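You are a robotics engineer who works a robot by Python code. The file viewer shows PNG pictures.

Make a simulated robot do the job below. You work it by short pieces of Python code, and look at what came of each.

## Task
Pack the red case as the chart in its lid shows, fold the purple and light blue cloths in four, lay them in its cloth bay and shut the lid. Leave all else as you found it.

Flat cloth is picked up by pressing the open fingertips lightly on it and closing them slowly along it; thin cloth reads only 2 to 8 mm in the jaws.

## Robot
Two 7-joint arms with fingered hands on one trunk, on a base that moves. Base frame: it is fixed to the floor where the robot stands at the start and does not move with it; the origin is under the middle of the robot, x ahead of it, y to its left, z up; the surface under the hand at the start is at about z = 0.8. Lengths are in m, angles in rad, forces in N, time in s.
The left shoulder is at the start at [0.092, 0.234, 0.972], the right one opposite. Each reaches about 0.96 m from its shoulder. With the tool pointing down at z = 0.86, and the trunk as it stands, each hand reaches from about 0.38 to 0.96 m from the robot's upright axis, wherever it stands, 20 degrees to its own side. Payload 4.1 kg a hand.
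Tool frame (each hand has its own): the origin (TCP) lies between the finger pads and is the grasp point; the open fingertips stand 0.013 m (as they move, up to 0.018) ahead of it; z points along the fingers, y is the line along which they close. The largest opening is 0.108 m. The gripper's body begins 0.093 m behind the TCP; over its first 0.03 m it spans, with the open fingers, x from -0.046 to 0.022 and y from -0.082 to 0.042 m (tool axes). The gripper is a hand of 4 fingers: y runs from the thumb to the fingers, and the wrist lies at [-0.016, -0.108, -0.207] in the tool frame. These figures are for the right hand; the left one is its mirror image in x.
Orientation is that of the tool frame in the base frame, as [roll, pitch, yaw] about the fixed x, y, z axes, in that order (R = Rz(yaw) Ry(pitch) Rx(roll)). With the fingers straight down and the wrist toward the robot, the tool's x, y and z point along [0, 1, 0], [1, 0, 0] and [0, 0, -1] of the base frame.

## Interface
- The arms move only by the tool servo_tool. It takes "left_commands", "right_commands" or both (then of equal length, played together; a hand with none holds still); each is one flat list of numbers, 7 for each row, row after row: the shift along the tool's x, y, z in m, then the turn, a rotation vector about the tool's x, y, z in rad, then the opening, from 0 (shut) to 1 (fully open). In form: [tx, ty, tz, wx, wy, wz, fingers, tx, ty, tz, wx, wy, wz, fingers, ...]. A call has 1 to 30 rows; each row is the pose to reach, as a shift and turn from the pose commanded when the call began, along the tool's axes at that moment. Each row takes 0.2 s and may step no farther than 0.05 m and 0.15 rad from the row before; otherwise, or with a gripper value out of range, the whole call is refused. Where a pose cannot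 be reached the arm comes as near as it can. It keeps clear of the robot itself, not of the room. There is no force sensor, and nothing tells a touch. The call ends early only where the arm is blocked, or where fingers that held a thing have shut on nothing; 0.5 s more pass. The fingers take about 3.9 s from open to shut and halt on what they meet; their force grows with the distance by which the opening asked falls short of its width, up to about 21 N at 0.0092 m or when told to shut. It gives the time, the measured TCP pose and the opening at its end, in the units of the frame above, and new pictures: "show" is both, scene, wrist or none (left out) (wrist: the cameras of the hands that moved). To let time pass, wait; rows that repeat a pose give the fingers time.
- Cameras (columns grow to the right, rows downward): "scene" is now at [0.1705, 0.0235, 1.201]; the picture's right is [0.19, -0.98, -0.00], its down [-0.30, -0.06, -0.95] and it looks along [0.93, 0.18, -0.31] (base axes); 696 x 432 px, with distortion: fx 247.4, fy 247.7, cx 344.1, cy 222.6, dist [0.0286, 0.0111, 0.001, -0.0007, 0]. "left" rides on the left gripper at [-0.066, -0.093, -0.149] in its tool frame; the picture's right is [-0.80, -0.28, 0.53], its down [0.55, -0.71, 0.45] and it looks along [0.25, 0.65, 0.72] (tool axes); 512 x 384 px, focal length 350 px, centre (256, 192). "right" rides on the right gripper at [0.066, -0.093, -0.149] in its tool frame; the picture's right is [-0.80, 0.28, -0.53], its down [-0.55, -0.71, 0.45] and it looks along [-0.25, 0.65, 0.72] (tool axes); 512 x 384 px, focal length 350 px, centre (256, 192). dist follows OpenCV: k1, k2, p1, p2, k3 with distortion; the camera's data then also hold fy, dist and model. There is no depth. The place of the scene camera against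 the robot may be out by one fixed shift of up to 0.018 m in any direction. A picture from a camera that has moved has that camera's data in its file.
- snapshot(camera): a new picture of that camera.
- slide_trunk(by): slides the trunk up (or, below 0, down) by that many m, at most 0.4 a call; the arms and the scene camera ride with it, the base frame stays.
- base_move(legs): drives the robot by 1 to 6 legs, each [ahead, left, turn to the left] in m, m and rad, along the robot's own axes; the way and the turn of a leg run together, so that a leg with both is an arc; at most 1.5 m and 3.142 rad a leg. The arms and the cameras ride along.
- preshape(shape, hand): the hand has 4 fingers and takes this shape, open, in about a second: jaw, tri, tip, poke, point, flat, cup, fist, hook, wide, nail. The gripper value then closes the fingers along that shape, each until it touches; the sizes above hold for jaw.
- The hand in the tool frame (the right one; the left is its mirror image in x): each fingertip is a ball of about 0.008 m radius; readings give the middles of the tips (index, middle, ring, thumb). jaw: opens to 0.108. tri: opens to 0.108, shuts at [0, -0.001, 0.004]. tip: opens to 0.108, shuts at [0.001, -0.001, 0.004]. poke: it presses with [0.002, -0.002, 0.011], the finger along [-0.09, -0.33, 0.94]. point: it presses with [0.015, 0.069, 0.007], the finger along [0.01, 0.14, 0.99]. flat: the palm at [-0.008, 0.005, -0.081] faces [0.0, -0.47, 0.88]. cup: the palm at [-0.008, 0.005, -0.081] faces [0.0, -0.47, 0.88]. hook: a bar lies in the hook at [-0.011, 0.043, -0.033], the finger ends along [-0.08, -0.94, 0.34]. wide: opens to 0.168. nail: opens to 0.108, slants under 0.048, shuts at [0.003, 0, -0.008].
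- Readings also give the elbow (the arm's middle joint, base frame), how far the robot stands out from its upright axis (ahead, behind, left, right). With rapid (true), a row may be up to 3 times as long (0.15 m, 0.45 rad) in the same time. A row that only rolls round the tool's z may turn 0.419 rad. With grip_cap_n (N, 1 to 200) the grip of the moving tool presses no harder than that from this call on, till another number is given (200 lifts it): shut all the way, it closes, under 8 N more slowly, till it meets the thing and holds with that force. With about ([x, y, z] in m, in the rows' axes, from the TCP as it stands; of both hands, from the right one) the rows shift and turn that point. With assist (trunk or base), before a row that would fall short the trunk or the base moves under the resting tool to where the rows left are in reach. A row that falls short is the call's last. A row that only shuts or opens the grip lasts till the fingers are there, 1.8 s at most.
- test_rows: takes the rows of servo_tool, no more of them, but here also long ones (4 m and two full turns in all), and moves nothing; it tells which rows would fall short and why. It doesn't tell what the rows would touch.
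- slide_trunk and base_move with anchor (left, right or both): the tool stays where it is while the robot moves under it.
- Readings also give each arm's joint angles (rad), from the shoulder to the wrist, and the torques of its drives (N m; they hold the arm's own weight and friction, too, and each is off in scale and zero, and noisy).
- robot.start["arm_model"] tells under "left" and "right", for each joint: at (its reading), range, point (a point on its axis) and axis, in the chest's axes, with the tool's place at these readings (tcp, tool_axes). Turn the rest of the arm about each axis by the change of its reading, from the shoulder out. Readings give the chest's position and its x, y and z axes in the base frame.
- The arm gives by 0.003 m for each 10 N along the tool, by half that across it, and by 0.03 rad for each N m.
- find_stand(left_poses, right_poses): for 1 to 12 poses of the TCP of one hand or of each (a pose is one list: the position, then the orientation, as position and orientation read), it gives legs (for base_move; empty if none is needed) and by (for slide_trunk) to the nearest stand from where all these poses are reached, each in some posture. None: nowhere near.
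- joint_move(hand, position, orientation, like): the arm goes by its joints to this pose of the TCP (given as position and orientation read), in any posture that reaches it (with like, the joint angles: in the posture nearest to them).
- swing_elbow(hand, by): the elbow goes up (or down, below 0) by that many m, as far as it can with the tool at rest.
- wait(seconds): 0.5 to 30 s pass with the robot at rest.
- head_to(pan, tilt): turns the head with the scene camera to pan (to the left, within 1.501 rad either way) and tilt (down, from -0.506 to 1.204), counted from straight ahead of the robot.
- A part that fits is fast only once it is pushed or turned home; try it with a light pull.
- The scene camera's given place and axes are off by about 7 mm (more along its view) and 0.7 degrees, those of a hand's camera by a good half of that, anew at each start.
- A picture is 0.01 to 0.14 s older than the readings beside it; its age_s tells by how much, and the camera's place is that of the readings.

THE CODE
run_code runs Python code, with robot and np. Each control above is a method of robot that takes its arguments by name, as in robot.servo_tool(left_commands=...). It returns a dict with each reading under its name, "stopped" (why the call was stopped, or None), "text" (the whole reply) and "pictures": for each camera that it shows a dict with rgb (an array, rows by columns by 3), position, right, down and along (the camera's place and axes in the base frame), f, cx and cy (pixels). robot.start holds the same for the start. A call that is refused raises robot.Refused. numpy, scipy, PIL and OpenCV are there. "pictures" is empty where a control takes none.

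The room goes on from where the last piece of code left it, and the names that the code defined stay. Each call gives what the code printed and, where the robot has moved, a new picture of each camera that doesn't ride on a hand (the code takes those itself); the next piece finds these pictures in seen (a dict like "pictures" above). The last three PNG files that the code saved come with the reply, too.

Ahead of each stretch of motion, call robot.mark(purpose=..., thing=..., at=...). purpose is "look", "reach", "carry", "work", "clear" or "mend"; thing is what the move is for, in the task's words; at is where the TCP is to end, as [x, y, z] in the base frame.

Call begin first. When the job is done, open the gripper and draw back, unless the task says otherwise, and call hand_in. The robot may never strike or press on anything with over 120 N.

Request:
begin()

```text
The code runs in /workdir/runs/start0.
time_s: 0.0
left_position: [0.5931, 0.3215, 1.048]
left_orientation: [-3.14, 0.0, 1.571]
left_finger_gap: 0.1076
left_shape: jaw
left_fingertips: [[-0.009, 0.0609, 0.0041], [0.0099, 0.0619, 0.0043], [0.0284, 0.0609, -0.0004], [0.0068, -0.0609, 0.0017]]
left_joint angles: [1.422, 1.381, -0.654, 2.023, 1.491, -1.696, 0.956]
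left_joint torques: [17.77, 6.53, 9.94, -1.05, -1.58, 0.39, 0.07]
left_elbow: [0.29, 0.549, 1.065]
right_position: [0.5396, -0.1574, 1.1223]
right_orientation: [-3.14, 0.0, 1.571]
right_finger_gap: 0.1079
right_shape: jaw
right_fingertips: [[0.0088, 0.0601, 0.0044], [-0.0099, 0.0629, 0.004], [-0.0285, 0.0621, 0.0001], [-0.0071, -0.0611, 0.0015]]
right_joint angles: [2.056, 1.187, -1.154, 1.632, -1.492, 1.691, -2.215]
right_joint torques: [18.3, 0.4, 6.78, -5.3, 0.06, -0.56, 0.12]
right_elbow: [0.317, -0.456, 1.196]
trunk travel left (down, up): [-0.461, 0.479]
robot x, y, heading: [-0.0032, -0.0002, 0.001]
stands out: [0.68, 0.29, 0.63, 0.53]
chest position: [0.0036, 0.0005, 0.9539]
chest axes: [[1.0, 0.0, -0.0037], [0.0, 1.0, -0.0005], [0.0037, 0.0005, 1.0]]
head pan, tilt: [0.195, 0.309]
at 0 s; pictures: scene
```

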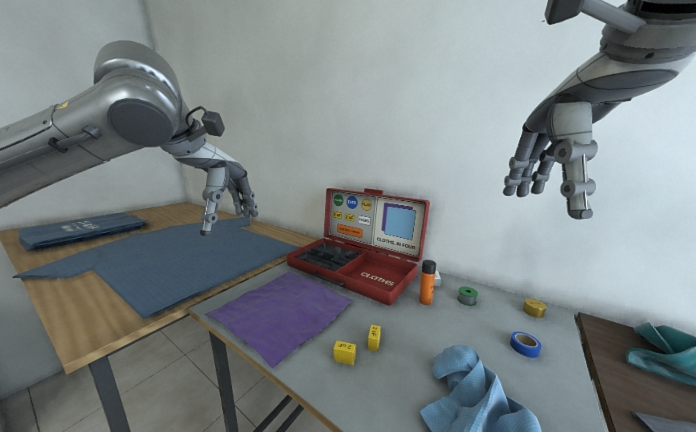

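```python
from PIL import Image
import cv2
print(robot.start.keys())
for k,v in robot.start.items():
    if k not in('pictures','text'): print(k,v)
def save(p,name,scale=1,crop=None):
    im=Image.fromarray(p['rgb'])
    if crop: im=im.crop(crop)
    if scale!=1: im=im.resize((int(im.width*scale),int(im.height*scale)),Image.LANCZOS)
    im.save(name)
P={}
for c in ['scene','left','right']:
    r=robot.snapshot(camera=c)
    p=r['pictures'][c]; P[c]=p
    print({k:v for k,v in p.items() if k!='rgb'})
save(P['scene'],'s.png',4,(270,160,570,390))
save(P['left'],'l.png',2);save(P['right'],'r.png',2)
```

```text
dict_keys(['stopped', 'text', 'time_s', 'left_position', 'left_orientation', 'left_finger_gap', 'left_shape', 'left_fingertips', 'left_joint angles', 'left_joint torques', 'left_elbow', 'right_position', 'right_orientation', 'right_finger_gap', 'right_shape', 'right_fingertips', 'right_joint angles', 'right_joint torques', 'right_elbow', 'trunk travel left (down, up)', 'robot x, y, heading', 'stands out', 'chest position', 'chest axes', 'head pan, tilt', 'pictures', 'arm_model'])
stopped None
time_s 0.0
left_position [0.5931, 0.3215, 1.048]
left_orientation [-3.14, 0.0, 1.571]
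left_finger_gap 0.1076
left_shape jaw
left_fingertips [[-0.009, 0.0609, 0.0041], [0.0099, 0.0619, 0.0043], [0.0284, 0.0609, -0.0004], [0.0068, -0.0609, 0.0017]]
left_joint angles [1.422, 1.381, -0.654, 2.023, 1.491, -1.696, 0.956]
left_joint torques [17.77, 6.53, 9.94, -1.05, -1.58, 0.39, 0.07]
left_elbow [0.29, 0.549, 1.065]
right_position [0.5396, -0.1574, 1.1223]
right_orientation [-3.14, 0.0, 1.571]
right_finger_gap 0.1079
right_shape jaw
right_fingertips [[0.0088, 0.0601, 0.0044], [-0.0099, 0.0629, 0.004], [-0.0285, 0.0621, 0.0001], [-0.0071, -0.0611, 0.0015]]
right_joint angles [2.056, 1.187, -1.154, 1.632, -1.492, 1.691, -2.215]
right_joint torques [18.3, 0.4, 6.78, -5.3, 0.06, -0.56, 0.12]
right_elbow [0.317, -0.456, 1.196]
trunk travel left (down, up) [-0.461, 0.479]
robot x, y, heading [-0.0032, -0.0002, 0.001]
stands out [0.68, 0.29, 0.63, 0.53]
chest position [0.0036, 0.0005, 0.9539]
chest axes [[1.0, 0.0, -0.0037], [0.0, 1.0, -0.0005], [0.0037, 0.0005, 1.0]]
head pan, tilt [0.195, 0.309]
arm_model {'left': {'at': [1.42192, 1.38108, -0.6552, 2.02284, 1.49034, -1.69559, 0.95696], 'range': [[-1.15192, 2.96706], [-0.40143, 2.56563], [-2.56563, 2.56563], [0.03491, 2.51327], [-2.86234, 2.86234], [-2.00713, 2.00713], [-3.00197, 3.00197]], 'point': [[0.0664, 0.1651, 0.0006], [0.0879, 0.2332, 0.0185], [0.1412, 0.3324, 0.041], [0.2861, 0.5487, 0.1123], [0.3483, 0.4809, 0.173], [0.4757, 0.3364, 0.3054], [0.5091, 0.3364, 0.2616]], 'axis': [[0.0011, -0.9552, -0.296], [0.1447, -0.2928, 0.9452], [-0.4644, -0.8636, -0.1964], [0.6047, -0.1471, -0.7828], [-0.3793, 0.811, -0.4454], [-0.6495, -0.5762, -0.4961], [-0.6067, -0.0006, 0.795]], 'slides': [False, False, False, False, False, False, False], 'tcp': [0.5852, 0.3203, 0.0991], 'tool_axes': [[-0.0005, 1.0, 0.0004], [1.0, 0.0005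, 0.0061], [0.0061, 0.0004, -1.0]]}, 'right': {'at': [2.056, 1.1877, -1.15419, 1.63276, -1.49208, 1.69053, -2.215], 'range': [[-1.15192, 2.96706], [-0.40143, 2.56563], [-2.56563, 2.56563], [0.03491, 2.51327], [-2.86234, 2.86234], [-2.00713, 2.00713], [-3.00197, 3.00197]], 'point': [[0.0664, -0.1662, 0.0005], [0.0856, -0.2304, 0.031], [0.1495, -0.3055, 0.0898], [0.3124, -0.4571, 0.2425], [0.3732, -0.3923, 0.3078], [0.4218, -0.175, 0.3788], [0.4552, -0.175, 0.3351]], 'axis': [[-0.0011, -0.9555, 0.295], [0.4696, -0.2609, -0.8435], [0.5564, -0.6543, 0.5122], [-0.7068, -0.0486, 0.7057], [0.4015, 0.7938, 0.4568], [-0.6362, 0.6006, -0.4844], [0.6062, 0.0006, -0.7953]], 'slides': [False, False, False, False, False, False, False], 'tcp': [0.5312, -0.1587, 0.1725], 'tool_axes': [[-0.0004, 1.0, 0.0005], [1.0, 0.0004, 0.0055], [0.0055, 0.0005, -1.0]]}}
{'position': array([0.1705, 0.0235, 1.201 ]), 'right': array([ 1.934e-01, -9.811e-01, -2.000e-04]), 'down': array([-0.3021, -0.0594, -0.9514]), 'along': array([ 0.9334,  0.1841, -0.3079]), 'f': 247.4, 'cx': 344.1, 'cy': 222.6, 'fy': 247.7, 'dist': array([ 0.0286,  0.0111,  0.001 , -0.0007,  0.    ]), 'model': 'radial', 'age_s': 0.028}
{'position': array([0.5007, 0.256 , 1.1977]), 'right': array([-0.2829, -0.7993, -0.5301]), 'down': array([-0.7067,  0.5474, -0.4482]), 'along': array([ 0.6484,  0.2478, -0.7198]), 'f': 349.9, 'cx': 256.0, 'cy': 192.0, 'age_s': 0.03}
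{'position': array([ 0.4463, -0.0914,  1.2712]), 'right': array([ 0.2844, -0.7965,  0.5336]), 'down': array([-0.7063, -0.5505, -0.4452]), 'along': array([ 0.6483, -0.2502, -0.7191]), 'f': 349.9, 'cx': 256.0, 'cy': 192.0, 'age_s': 0.036}
at 0 s; pictures: s.png, l.png, r.png
```

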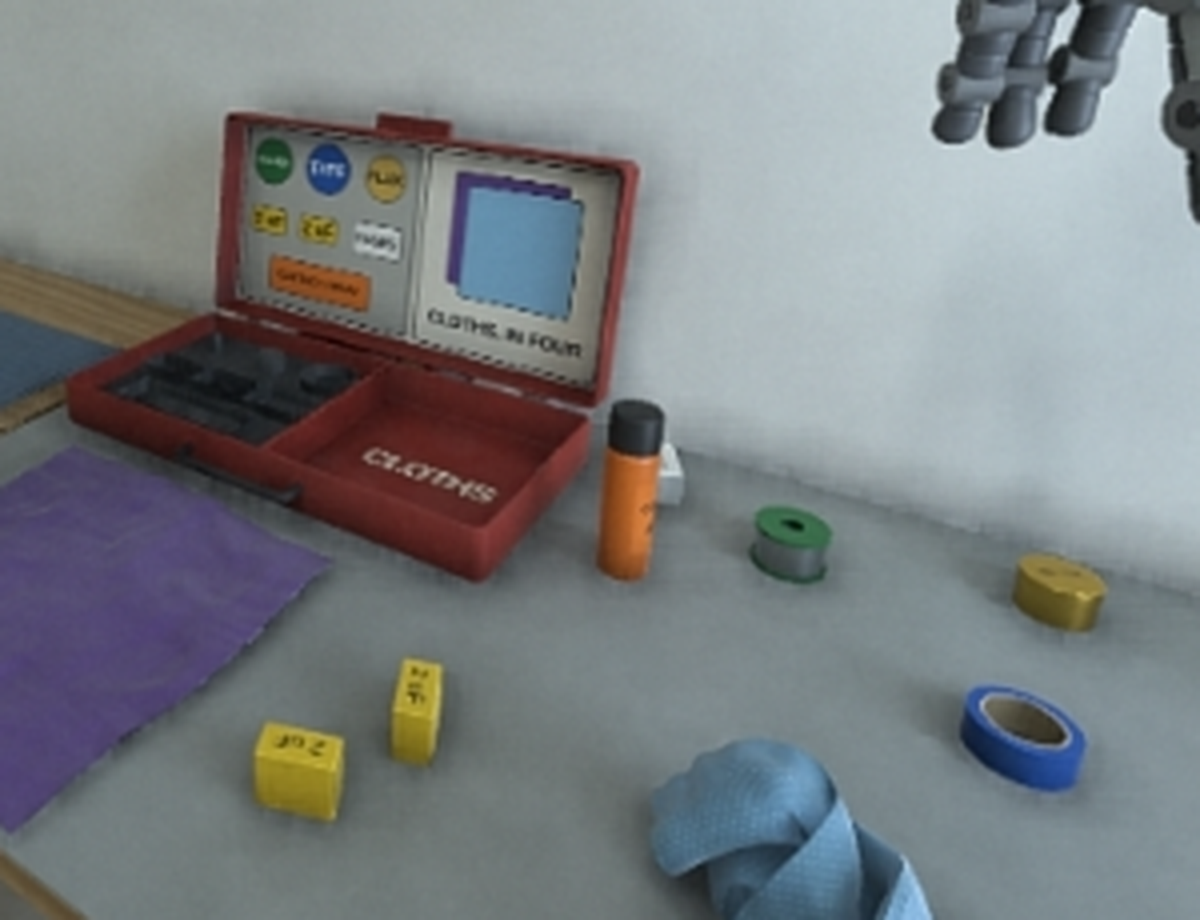

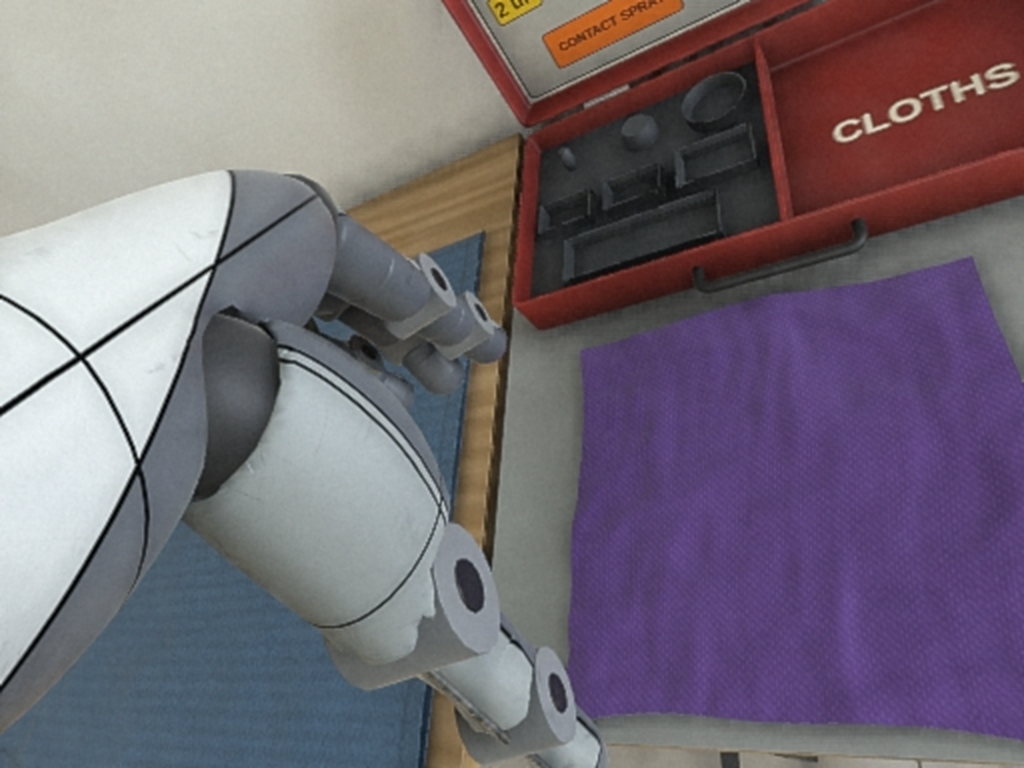

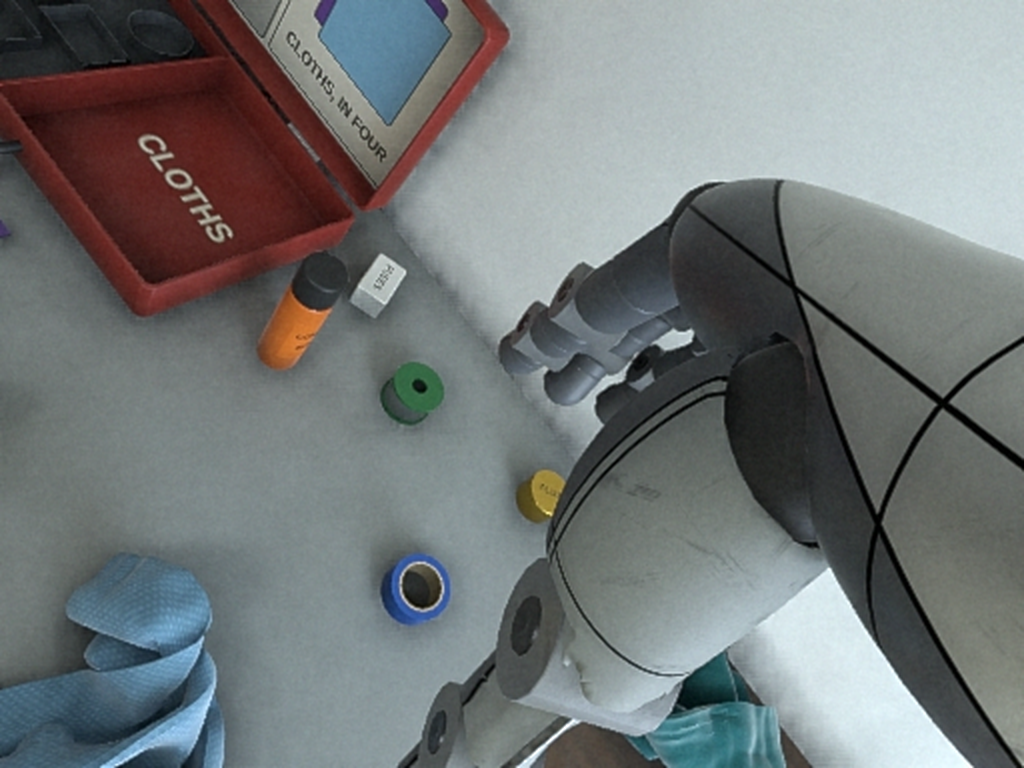

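```python
from scipy.spatial.transform import Rotation as Rot
np.set_printoptions(precision=4,suppress=True,linewidth=150)
def Kd(p):
    K=np.array([[p['f'],0,p['cx']],[0,p.get('fy',p['f']),p['cy']],[0,0,1.]])
    return K,np.array(p.get('dist',np.zeros(5)),float)
def Rc(p): return np.array([p['right'],p['down'],p['along']]).T
def ray(p,u,v):
    K,d=Kd(p)
    x=cv2.undistortPoints(np.array([[[u,v]]],float),K,d)[0,0]
    r=Rc(p)@np.array([x[0],x[1],1]); return r/np.linalg.norm(r)
def onz(p,u,v,z):
    r=ray(p,u,v);o=np.array(p['position']);return o+r*(z-o[2])/r[2]
def proj(p,X):
    K,d=Kd(p);X=np.atleast_2d(np.array(X,float))
    Xc=(X-p['position'])@Rc(p)
    return cv2.projectPoints(Xc,np.zeros(3),np.zeros(3),K,d)[0][:,0]
def tri(obs):
    A=np.zeros((3,3));b=np.zeros(3)
    for p,u,v in obs:
        r=ray(p,u,v);M=np.eye(3)-np.outer(r,r);A+=M;b+=M@p['position']
    X=np.linalg.solve(A,b)
    return X,[np.round(proj(p,X)[0]-[u,v],1) for p,u,v in obs]
def ortho(p,z,x0,x1,y0,y1,res=0.001,name=None,grid=0.05,gain=1):
    xs=np.arange(x1,x0,-res);ys=np.arange(y1,y0,-res)
    X,Y=np.meshgrid(xs,ys,indexing='ij')
    pts=np.stack([X.ravel(),Y.ravel(),np.full(X.size,z)],1)
    uv=proj(p,pts).astype(np.float32)
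    dep=(pts-p['position'])@np.array(p['along'])
    uv[dep<0.02]=-10
    im=cv2.remap(p['rgb'],uv[:,0].reshape(X.shape),uv[:,1].reshape(X.shape),cv2.INTER_CUBIC)
    im=np.clip(im.astype(float)*gain,0,255).astype(np.uint8)
    if grid:
        ov=im.copy()
        for x in np.arange(np.ceil(x0/grid)*grid,x1,grid):
            r=int(round((x1-x)/res));cv2.line(ov,(0,r),(im.shape[1],r),(255,255,0),1)
        for y in np.arange(np.ceil(y0/grid)*grid,y1,grid):
            c=int(round((y1-y)/res));cv2.line(ov,(c,0),(c,im.shape[0]),(255,255,0),1)
        im=cv2.addWeighted(ov,0.25,im,0.75,0)
        for x in np.arange(np.ceil(x0/grid)*grid,x1,grid):
            r=int(round((x1-x)/res));cv2.putText(im,'%.2f'%x,(2,r-2),0,0.4,(255,255,0),1)
        for y in np.arange(np.ceil(y0/grid)*grid,y1,grid):
            c=int(round((y1-y)/res));cv2.putText(im,'%.2f'%y,(c+2,12),0,0.4,(255,255,0),1)
    if name: Image.fromarray(im).save(name)
    return im
P0=P
robot.mark(purpose='look',thing='table with the red case and the cloths',at=[0.5396,-0.1574,1.1223])
r=robot.head_to(pan=-0.05,tilt=0.75)
S1=r['pictures']['scene']
print({k:v for k,v in S1.items() if k!='rgb'})
save(S1,'s.png',2)
ortho(S1,0.8,0.2,1.15,-0.7,0.6,0.001,'o.png')
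```

```text
{'position': array([ 0.1562, -0.0045,  1.1518]), 'right': array([-0.0495, -0.9988,  0.0007]), 'down': array([-0.683 ,  0.0333, -0.7297]), 'along': array([ 0.7287, -0.0366, -0.6838]), 'f': 247.4, 'cx': 344.1, 'cy': 222.6, 'fy': 247.7, 'dist': array([ 0.0286,  0.0111,  0.001 , -0.0007,  0.    ]), 'model': 'radial', 'age_s': 0.049}
at 1 s; pictures: scene, s.png, o.png
```

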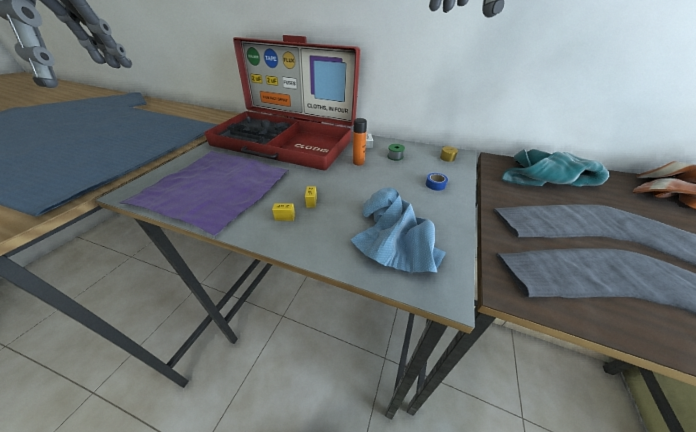

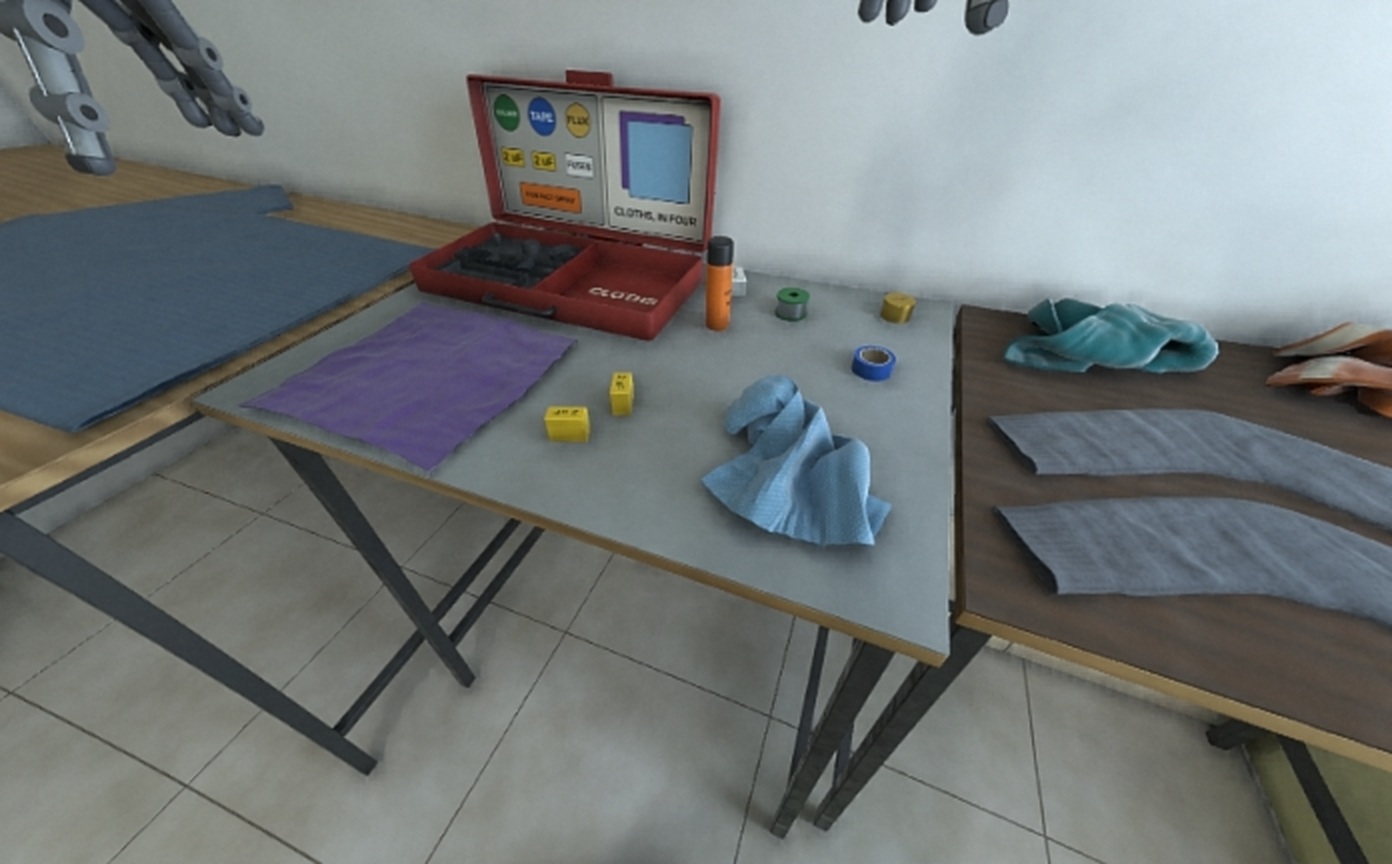

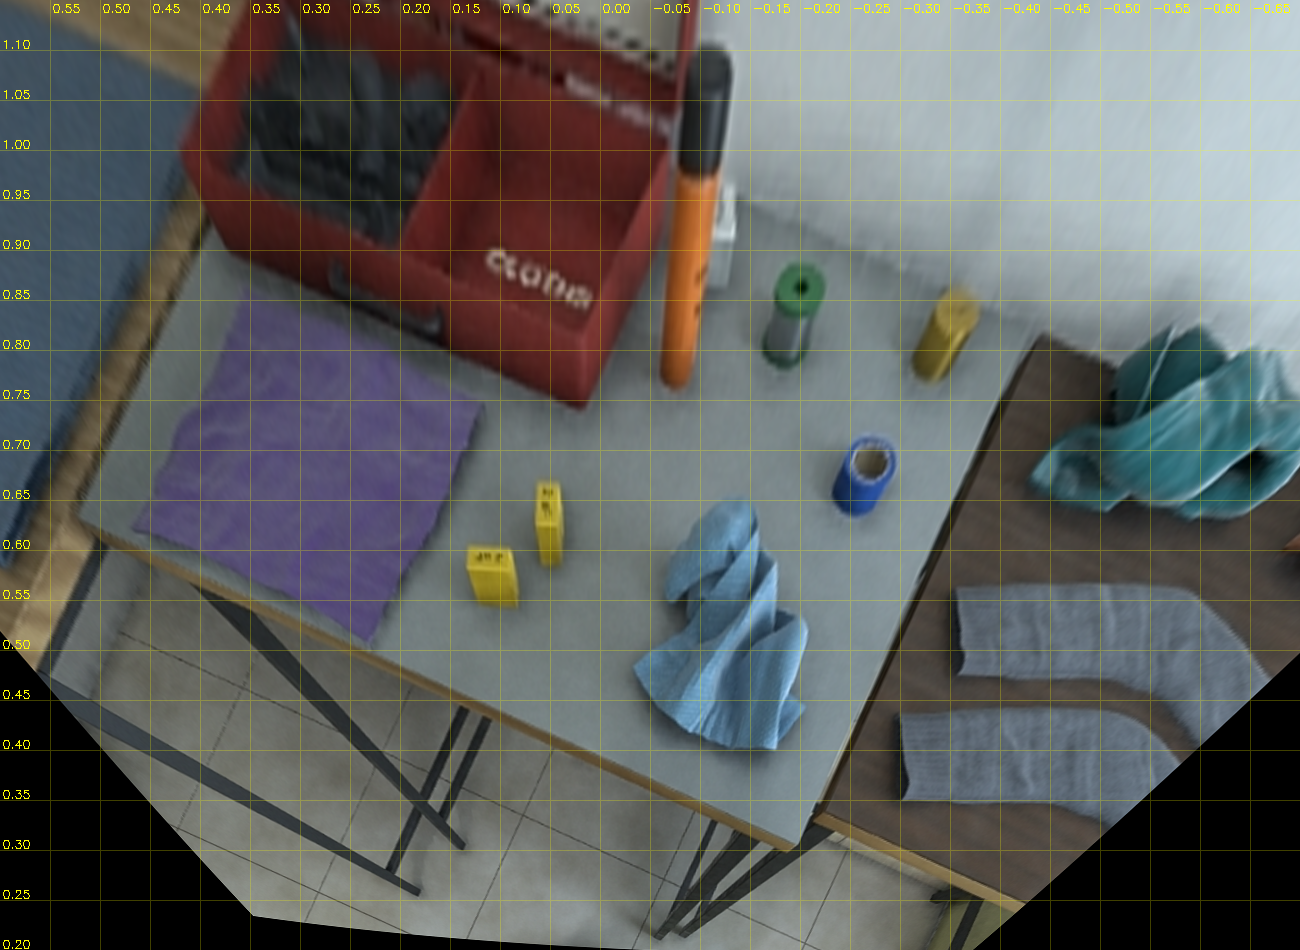

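```python
ortho(P0['left'],0.8,0.45,1.15,-0.1,0.6,0.0007,'o1.png',gain=1.3)
ortho(P0['right'],0.8,0.4,1.1,-0.45,0.3,0.0007,'o2.png')
save(S1,'s.png',8,(225,28,375,128))
```

```text
at 1 s; pictures: o1.png, o2.png, s.png
```

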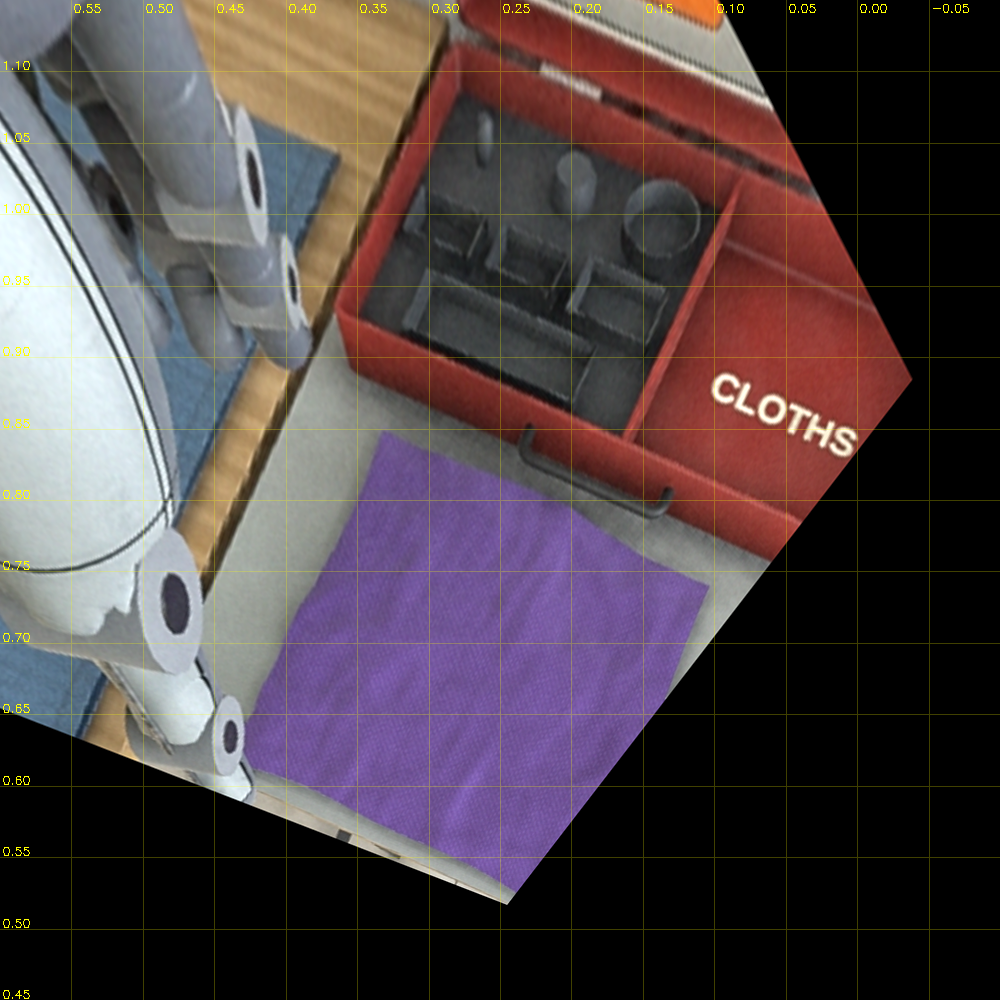

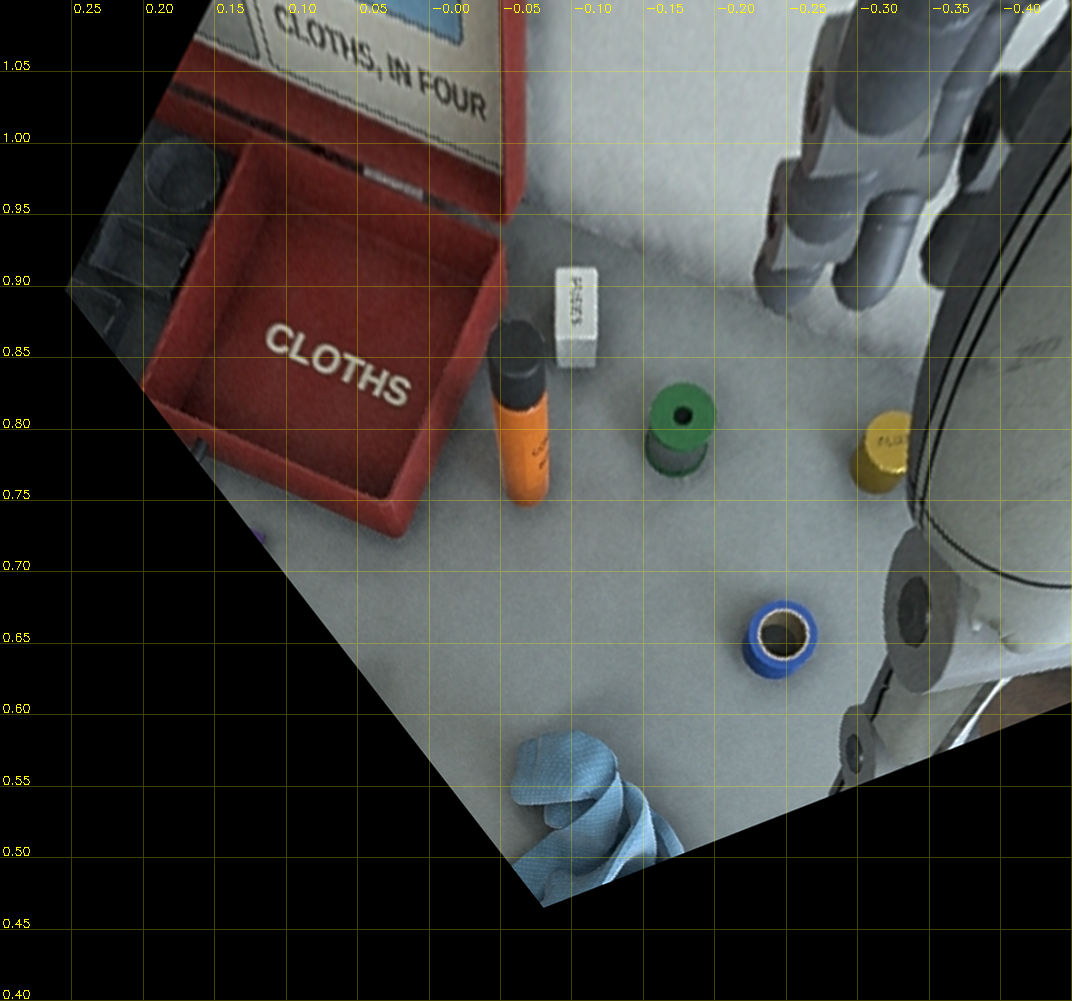

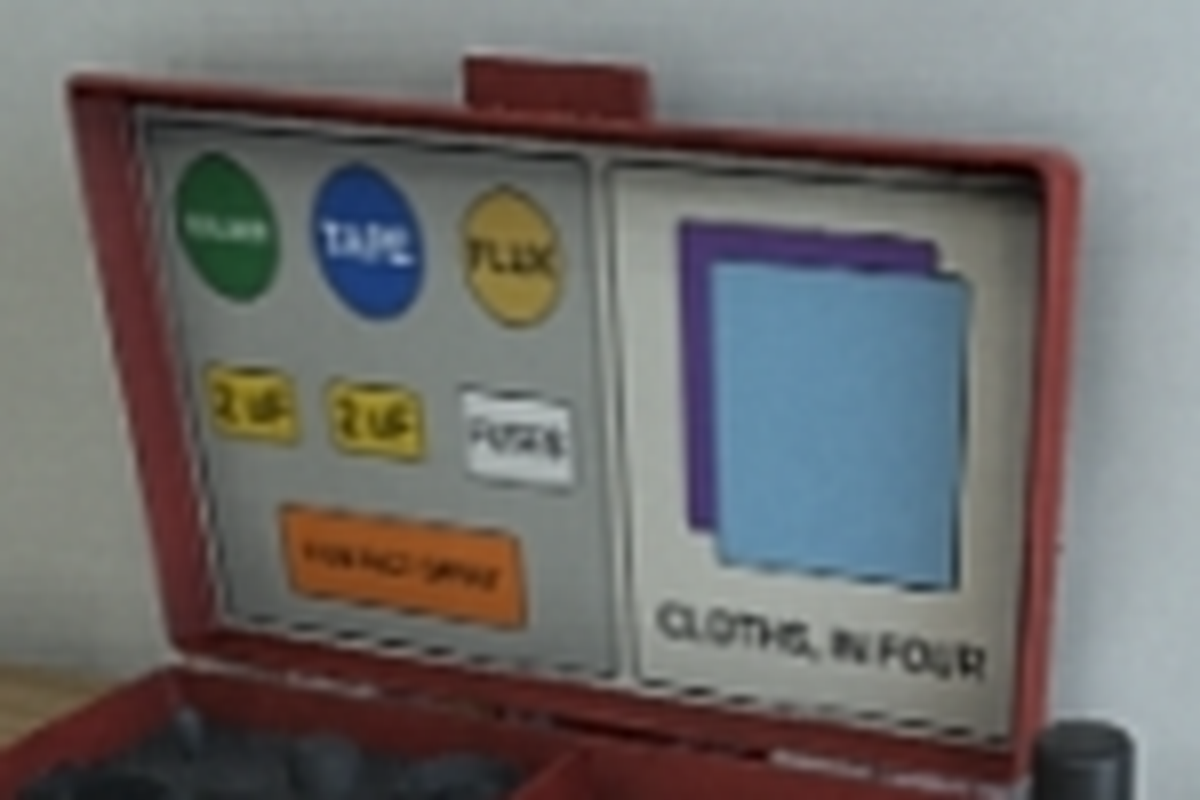

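```python
def zoom(p,name,box,s,gamma=1.0,step=10,marks=None):
    im=p['rgb'][box[1]:box[3],box[0]:box[2]].astype(float)/255
    im=(np.clip(im,0,1)**gamma*255).astype(np.uint8)
    im=cv2.resize(im,None,fx=s,fy=s,interpolation=cv2.INTER_CUBIC)
    for u in range((box[0]+step-1)//step*step,box[2],step):
        c=int((u-box[0]+0.5)*s);cv2.line(im,(c,0),(c,6),(255,255,0),1);cv2.putText(im,str(u),(c-10,17),0,0.35,(255,255,0),1)
    for v in range((box[1]+step-1)//step*step,box[3],step):
        c=int((v-box[1]+0.5)*s);cv2.line(im,(0,c),(6,c),(255,255,0),1);cv2.putText(im,str(v),(8,c+4),0,0.35,(255,255,0),1)
    if marks is not None:
        for m in marks:
            m=np.atleast_2d(m);uv=proj(p,m);q=(uv-[box[0],box[1]]+0.5)*s
            if len(q)==1: cv2.drawMarker(im,tuple(np.round(q[0]).astype(int).tolist()),(0,255,255),0,9,1)
            else: cv2.polylines(im,[np.round(q*16).astype(np.int32)],False,(0,255,255),1,cv2.LINE_AA,4)
    Image.fromarray(im).save(name)
zoom(P0['left'],'a.png',(250,10,410,170),7,0.6)
zoom(P0['right'],'b.png',(110,100,300,320),5)
zoom(S1,'c.png',(260,110,470,230),6)
print(tri([(P0['left'],486.3,128.2),(P0['right'],5,116.3),(S1,288,169.7)]))
print(tri([(P0['left'],486.3,128.2),(P0['right'],5,116.3)]))
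print(tri([(P0['left'],290.5,174.7),(S1,212.5,151.5)]))
th=np.radians(-24.8)
def toT(X): 
    X=np.array(X,float);c,s=np.cos(th),np.sin(th);return np.stack([c*X[...,0]+s*X[...,1],-s*X[...,0]+c*X[...,1],X[...,2]],-1)
def toB(X):
    X=np.array(X,float);c,s=np.cos(th),np.sin(th);return np.stack([c*X[...,0]-s*X[...,1],s*X[...,0]+c*X[...,1],X[...,2]],-1)
for uv in [(470,684),(373,772),(780,835),(820,826)]:
    print(toT(onz(S1,uv[0]/2,uv[1]/2,0)))
```

```text
(array([0.7241, 0.1108, 0.8135]), [array([2.6, 4.7]), array([ 2. , -3.5]), array([ 0.5, -0.2])])
(array([0.7241, 0.11  , 0.814 ]), [array([3.2, 4. ]), array([ 2.7, -3.3])])
(array([0.8311, 0.3315, 0.8153]), [array([-0.8,  3. ]), array([ 1.3, -0.9])])
[0.3827 0.6802 0.    ]
[0.1849 0.7433 0.    ]
[ 0.3823 -0.0246  0.    ]
[ 0.4231 -0.0898  0.    ]
at 1 s; pictures: a.png, b.png, c.png
```

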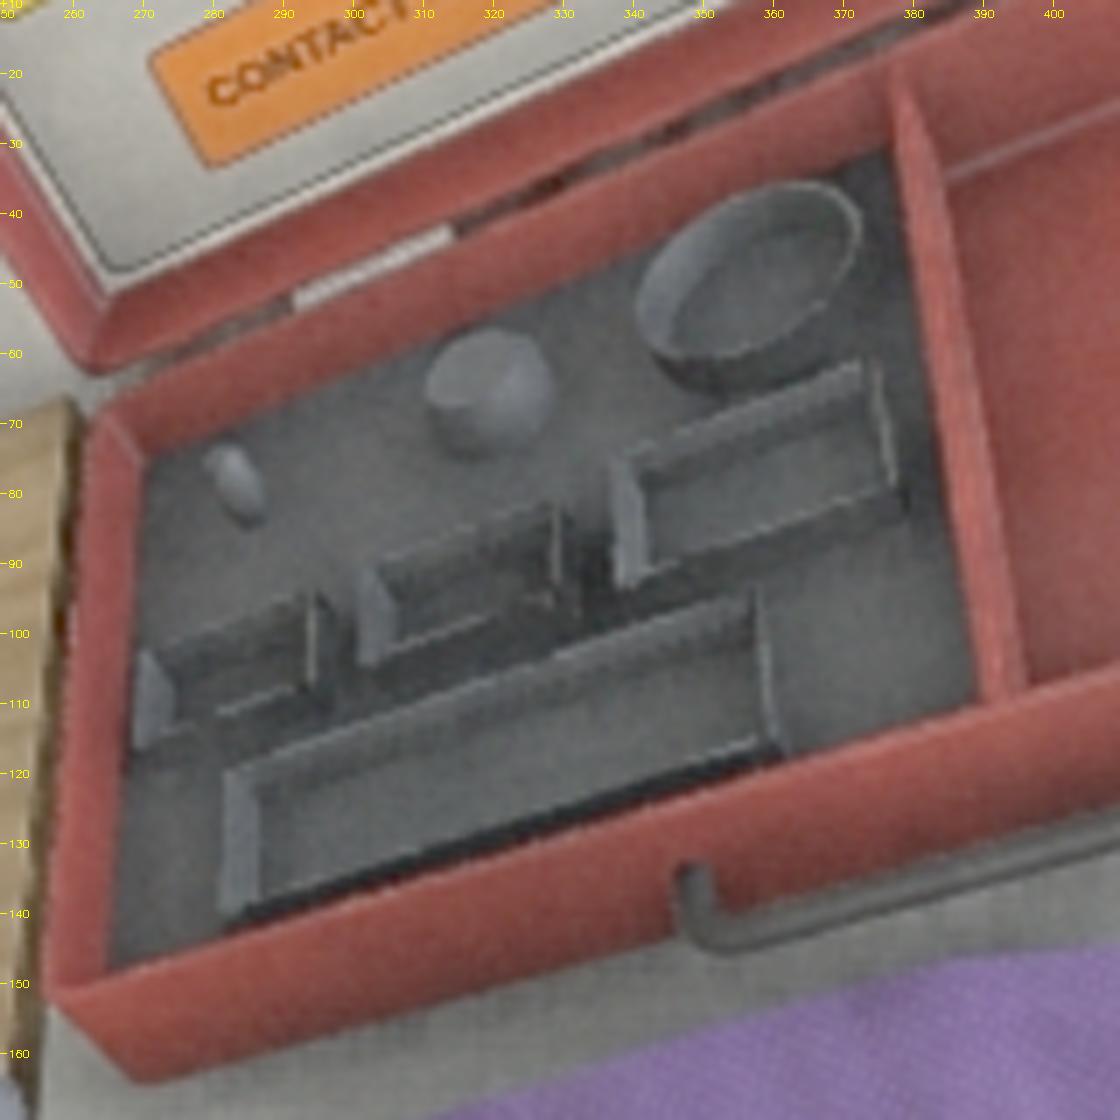

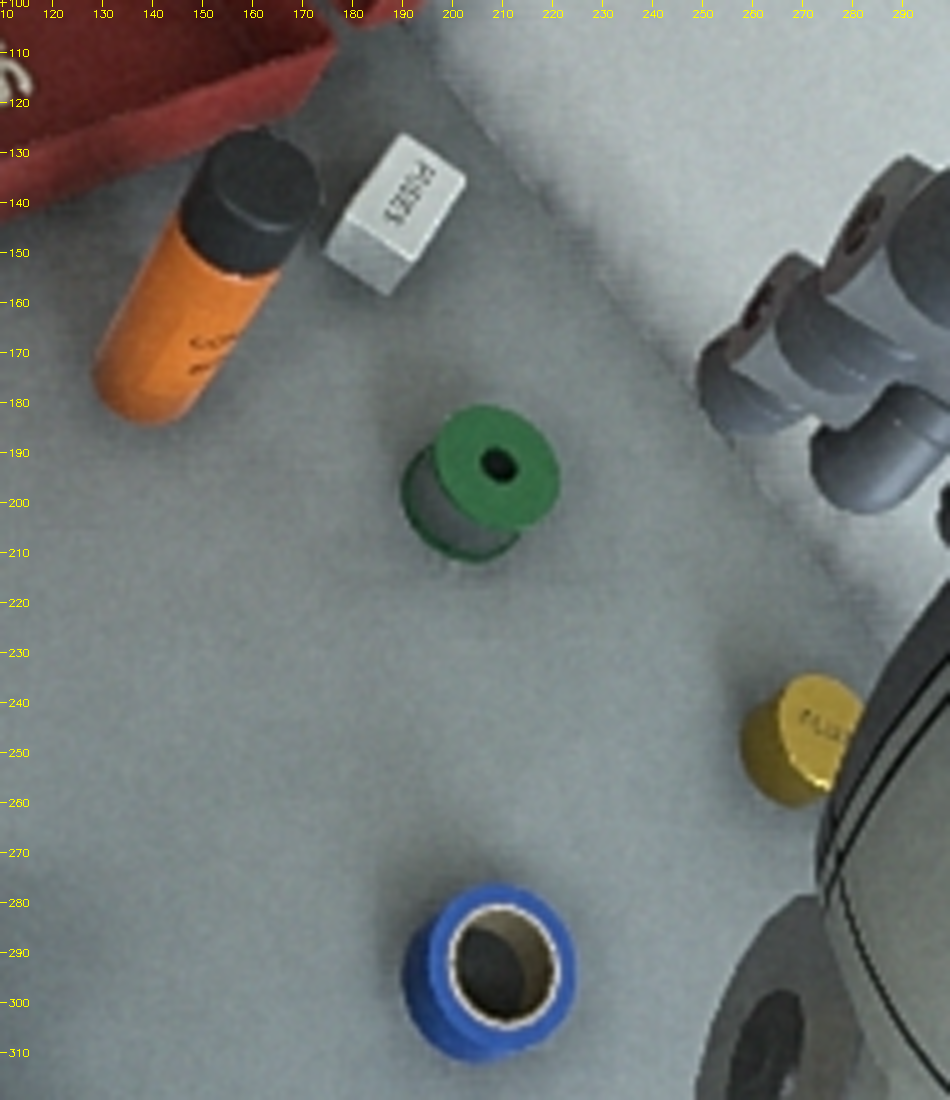

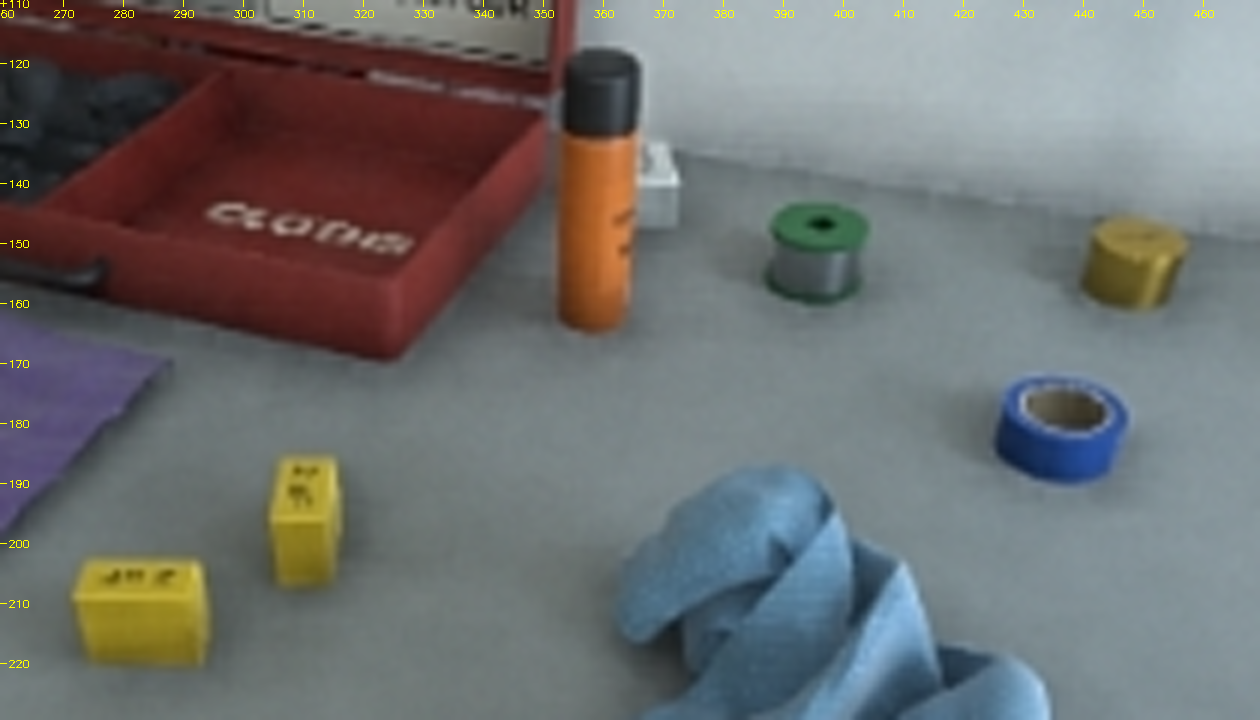

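```python
from scipy.optimize import least_squares
AM=robot.start['arm_model']
def fk_chest(h,q,allp=False):
    m=AM[h];R=np.eye(3);t=np.zeros(3);pts=[]
    for i in range(7):
        a=np.array(m['axis'][i]);a=a/np.linalg.norm(a);p=np.array(m['point'][i])
        pts.append(R@p+t)
        Ri=Rot.from_rotvec(a*(q[i]-m['at'][i])).as_matrix()
        t=R@(p-Ri@p)+t;R=R@Ri
    T=R@np.array(m['tcp'])+t;A=R@np.array(m['tool_axes']).T
    return (T,A,np.array(pts)) if allp else (T,A)
def Rz(a): return Rot.from_euler('z',a).as_matrix()
def Rdown(psi_deg,pitch=0,roll=0):
    # psi: heading of tool y in the table frame; pitch>0: fingers lean forward(+y); roll>0: fingers lean to +x
    a=np.radians(psi_deg)+th
    R=np.array([[-np.sin(a),np.cos(a),0],[np.cos(a),np.sin(a),0],[0,0,-1]]).T
    return R@Rot.from_rotvec([-np.radians(pitch),0,0]).as_matrix()@Rot.from_rotvec([0,np.radians(roll),0]).as_matrix()
def ik(h,pos,R,chest,Rch,q0=None,w=0.01):
    m=AM[h];rg=np.array(m['range']);q0=np.array(m['at'] if q0 is None else q0)
    pc=Rch.T@(np.array(pos)-chest);Rt=Rch.T@R
    def f(q):
        T,A=fk_chest(h,q)
        return np.r_[T-pc,0.3*Rot.from_matrix(A@Rt.T).as_rotvec(),w*0.1*(q-q0)]
    s=least_squares(f,np.clip(q0,rg[:,0]+.031,rg[:,1]-.031),bounds=(rg[:,0]+.03,rg[:,1]-.03))
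    e=f(s.x);return s.x,np.linalg.norm(e[:3]),np.linalg.norm(e[3:6])/0.3
def evalstand(u,v,hd,poses,zc=0.954):
    c=toB([u,v,zc]);Rch=Rz(th+np.radians(hd))
    for n,h,p,R in poses:
        q,e,er=ik(h,toB(p),R,c,Rch)
        T,A,pts=fk_chest(h,q,True)
        print(' ',n,h,np.round(q,2),'%.3f %.3f'%(e,er),'elbow',np.round(toT(Rch@pts[3]+c),2))
poses=[('peg','right',[0.81,0.65,0.84],Rdown(0)),('peg30','right',[0.81,0.65,0.84],Rdown(30)),('capp','right',[0.76,0.65,0.84],Rdown(0)),('flux','right',[0.81,0.045,0.82],Rdown(0)),
('cap1','right',[0.45,0.33,0.83],Rdown(25)),('cap2','right',[0.51,0.3,0.83],Rdown(-65)),('cap2','right',[0.51,0.3,0.83],Rdown(115)),('fuse','right',[0.81,0.27,0.83],Rdown(-65)),('fuse','right',[0.81,0.27,0.83],Rdown(115)),
('cap1','left',[0.45,0.33,0.83],Rdown(25)),('cap2','left',[0.51,0.3,0.83],Rdown(-65)),('fuse','left',[0.81,0.27,0.83],Rdown(-65)),('spool','left',[0.77,0.17,0.83],Rdown(-40)),('flux','left',[0.81,0.045,0.82],Rdown(-40)),('peg','left',[0.81,0.65,0.84],Rdown(0)),('capp','left',[0.76,0.65,0.84],Rdown(0))]
for st in [(0.06,0.36,0),(0.06,0.40,15),(0.08,0.30,0)]:
    print(st);evalstand(*st,poses)
```

```text
(0.06, 0.36, 0)
  peg right [ 1.86 -0.26 -0.31  0.11 -2.83  1.18 -2.4 ] 0.024 0.057 elbow [0.44 0.37 1.03]
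  peg30 right [ 1.89 -0.14 -1.9   0.17 -0.93  0.93 -2.97] 0.015 0.039 elbow [0.47 0.34 1.02]
  capp right [ 1.93 -0.29 -0.85  0.06 -2.27  1.23 -2.36] 0.001 0.002 elbow [0.42 0.39 1.04]
  flux right [ 1.46  1.17 -1.32  1.31 -1.72  1.02 -2.61] 0.000 0.000 elbow [ 0.42 -0.14  1.03]
  cap1 right [ 1.7   0.89 -1.18  2.4  -1.88  1.44 -1.64] 0.000 0.000 elbow [ 0.48 -0.04  1.09]
  cap2 right [ 1.97  0.63 -1.59  1.93 -1.44  1.84 -0.41] 0.000 0.000 elbow [0.49 0.08 1.15]
  cap2 right [ 2.46  0.71 -2.41  1.96 -2.83 -0.76 -1.85] 0.000 0.000 elbow [0.38 0.08 1.29]
  fuse right [ 1.77  0.46 -1.5   0.87 -1.88  1.76 -1.32] 0.000 0.000 elbow [0.52 0.12 1.06]
  fuse right [ 1.78  0.24 -2.49  0.12 -2.83 -1.78 -1.75] 0.006 0.015 elbow [0.53 0.19 1.02]
  cap1 left [ 1.81  0.46 -1.28  2.48  1.55 -1.98  2.79] 0.001 0.003 elbow [0.52 0.59 1.09]
  cap2 left [ 1.29  0.67 -0.96  2.38  1.18 -1.36  0.79] 0.000 0.000 elbow [0.5  0.73 0.92]
  fuse left [ 1.47  0.37 -0.92  1.17  1.43 -1.21 -0.11] 0.000 0.000 elbow [0.53 0.6  0.95]
  spool left [ 1.55  0.25 -1.12  1.28  1.11 -1.19  0.67] 0.000 0.000 elbow [0.53 0.54 0.97]
  flux left [ 1.84 -0.23 -1.36  0.37  1.57 -0.91  0.32] 0.016 0.037 elbow [0.45 0.35 1.  ]
  peg left [ 1.2   1.05 -0.92  1.71  1.05 -1.34  0.89] 0.000 0.000 elbow [0.43 0.85 0.96]
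  capp left [ 1.13  1.14 -0.87  1.91  1.05 -1.38  0.98] 0.000 0.000 elbow [0.4  0.88 0.95]
(0.06, 0.4, 15)
  peg right [ 1.78  0.33 -1.42  0.76 -1.89  1.31 -2.04] 0.000 0.000 elbow [0.56 0.34 1.06]
  peg30 right [ 1.69  0.45 -1.32  0.86 -1.76  1.09 -2.59] 0.000 0.000 elbow [0.57 0.29 1.04]
  capp right [ 1.79  0.4  -1.42  1.   -1.91  1.38 -1.87] 0.000 0.000 elbow [0.56 0.32 1.07]
  flux right [ 1.41  1.65 -1.47  1.47 -1.58  0.89 -2.67] 0.000 0.000 elbow [ 0.41 -0.12  1.07]
  cap1 right [ 1.06  0.98 -0.39  2.48 -1.79  1.98 -1.88] 0.028 0.076 elbow [0.54 0.02 0.92]
  cap2 right [ 1.9   1.03 -1.64  2.22 -1.42  1.87 -0.27] 0.000 0.000 elbow [0.53 0.09 1.14]
  cap2 right [ 0.93  0.67 -0.09  2.36 -1.31  1.98 -2.97] 0.125 0.265 elbow [0.55 0.09 0.82]
  fuse right [ 1.67  0.98 -1.5   1.29 -1.88  1.82 -1.18] 0.000 0.000 elbow [0.56 0.09 1.07]
  fuse right [ 1.83  0.71 -2.54  0.53 -2.83 -1.69 -1.88] 0.021 0.107 elbow [0.57 0.18 1.08]
  cap1 left [ 1.84  0.14 -1.25  2.22  1.39 -1.98  2.58] 0.000 0.000 elbow [0.46 0.62 1.06]
  cap2 left [ 1.45  0.31 -1.07  2.1   1.19 -1.28  0.67] 0.000 0.000 elbow [0.46 0.73 0.94]
  fuse left [ 1.8  -0.21 -0.87  0.37  1.58 -1.13 -0.53] 0.012 0.030 elbow [0.44 0.51 1.01]
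  spool left [ 1.93 -0.37 -1.19  0.38  1.55 -0.98  0.2 ] 0.001 0.003 elbow [0.41 0.44 1.01]
  flux left [ 1.98 -0.37 -1.51  0.57  1.64 -0.7   0.52] 0.078 0.160 elbow [0.41 0.44 1.01]
  peg left [ 1.42  0.61 -1.06  1.43  1.03 -1.3   0.84] 0.000 0.000 elbow [0.42 0.84 0.96]
  capp left [ 1.37  0.71 -1.03  1.67  1.01 -1.37  0.95] 0.000 0.000 elbow [0.39 0.87 0.95]
(0.08, 0.3, 0)
  peg right [ 1.89 -0.33 -0.32  0.11 -2.83  1.17 -2.32] 0.042 0.100 elbow [0.45 0.33 1.03]
  peg30 right [ 1.94 -0.25 -2.54  0.13 -0.25  0.88 -2.97] 0.029 0.067 elbow [0.47 0.3  1.01]
  capp right [ 1.93 -0.37 -0.31  0.11 -2.83  1.25 -2.28] 0.020 0.048 elbow [0.43 0.34 1.04]
  flux right [ 1.51  1.13 -1.34  1.43 -1.8   1.07 -2.42] 0.000 0.000 elbow [ 0.45 -0.19  1.04]
  cap1 right [ 1.77  0.67 -1.19  2.33 -1.89  1.52 -1.49] 0.000 0.000 elbow [ 0.53 -0.01  1.09]
  cap2 right [ 2.05  0.47 -1.63  1.84 -1.34  1.78 -0.35] 0.000 0.000 elbow [0.5  0.09 1.16]
  cap2 right [ 2.47  0.62 -2.3   1.96 -2.79 -0.67 -1.77] 0.000 0.000 elbow [0.4  0.06 1.29]
  fuse right [ 1.8   0.35 -1.5   0.83 -1.85  1.8  -1.26] 0.000 0.000 elbow [0.54 0.1  1.06]
  fuse right [ 1.88  0.21 -2.46  0.31 -2.83 -1.64 -1.71] 0.000 0.000 elbow [0.54 0.15 1.05]
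  cap1 left [ 1.82  0.53 -1.26  2.48  1.66 -1.98  2.75] 0.038 0.100 elbow [0.53 0.56 1.1 ]
  cap2 left [ 0.9   0.33 -0.46  2.48  1.15 -1.98  0.55] 0.003 0.006 elbow [0.48 0.6  0.76]
  fuse left [ 1.38  0.52 -0.89  1.39  1.44 -1.24 -0.06] 0.000 0.000 elbow [0.54 0.61 0.94]
  spool left [ 1.47  0.4  -1.08  1.54  1.08 -1.25  0.73] 0.000 0.000 elbow [0.55 0.55 0.96]
  flux left [ 1.65  0.03 -1.14  0.9   1.18 -1.09  0.55] 0.000 0.000 elbow [0.53 0.39 0.98]
  peg left [ 1.12  1.18 -0.86  1.75  1.11 -1.29  0.81] 0.000 0.000 elbow [0.41 0.83 0.96]
  capp left [ 1.05  1.28 -0.82  1.94  1.11 -1.31  0.9 ] 0.000 0.000 elbow [0.38 0.86 0.96]
at 1 s; pictures: none, as the robot has not moved
```

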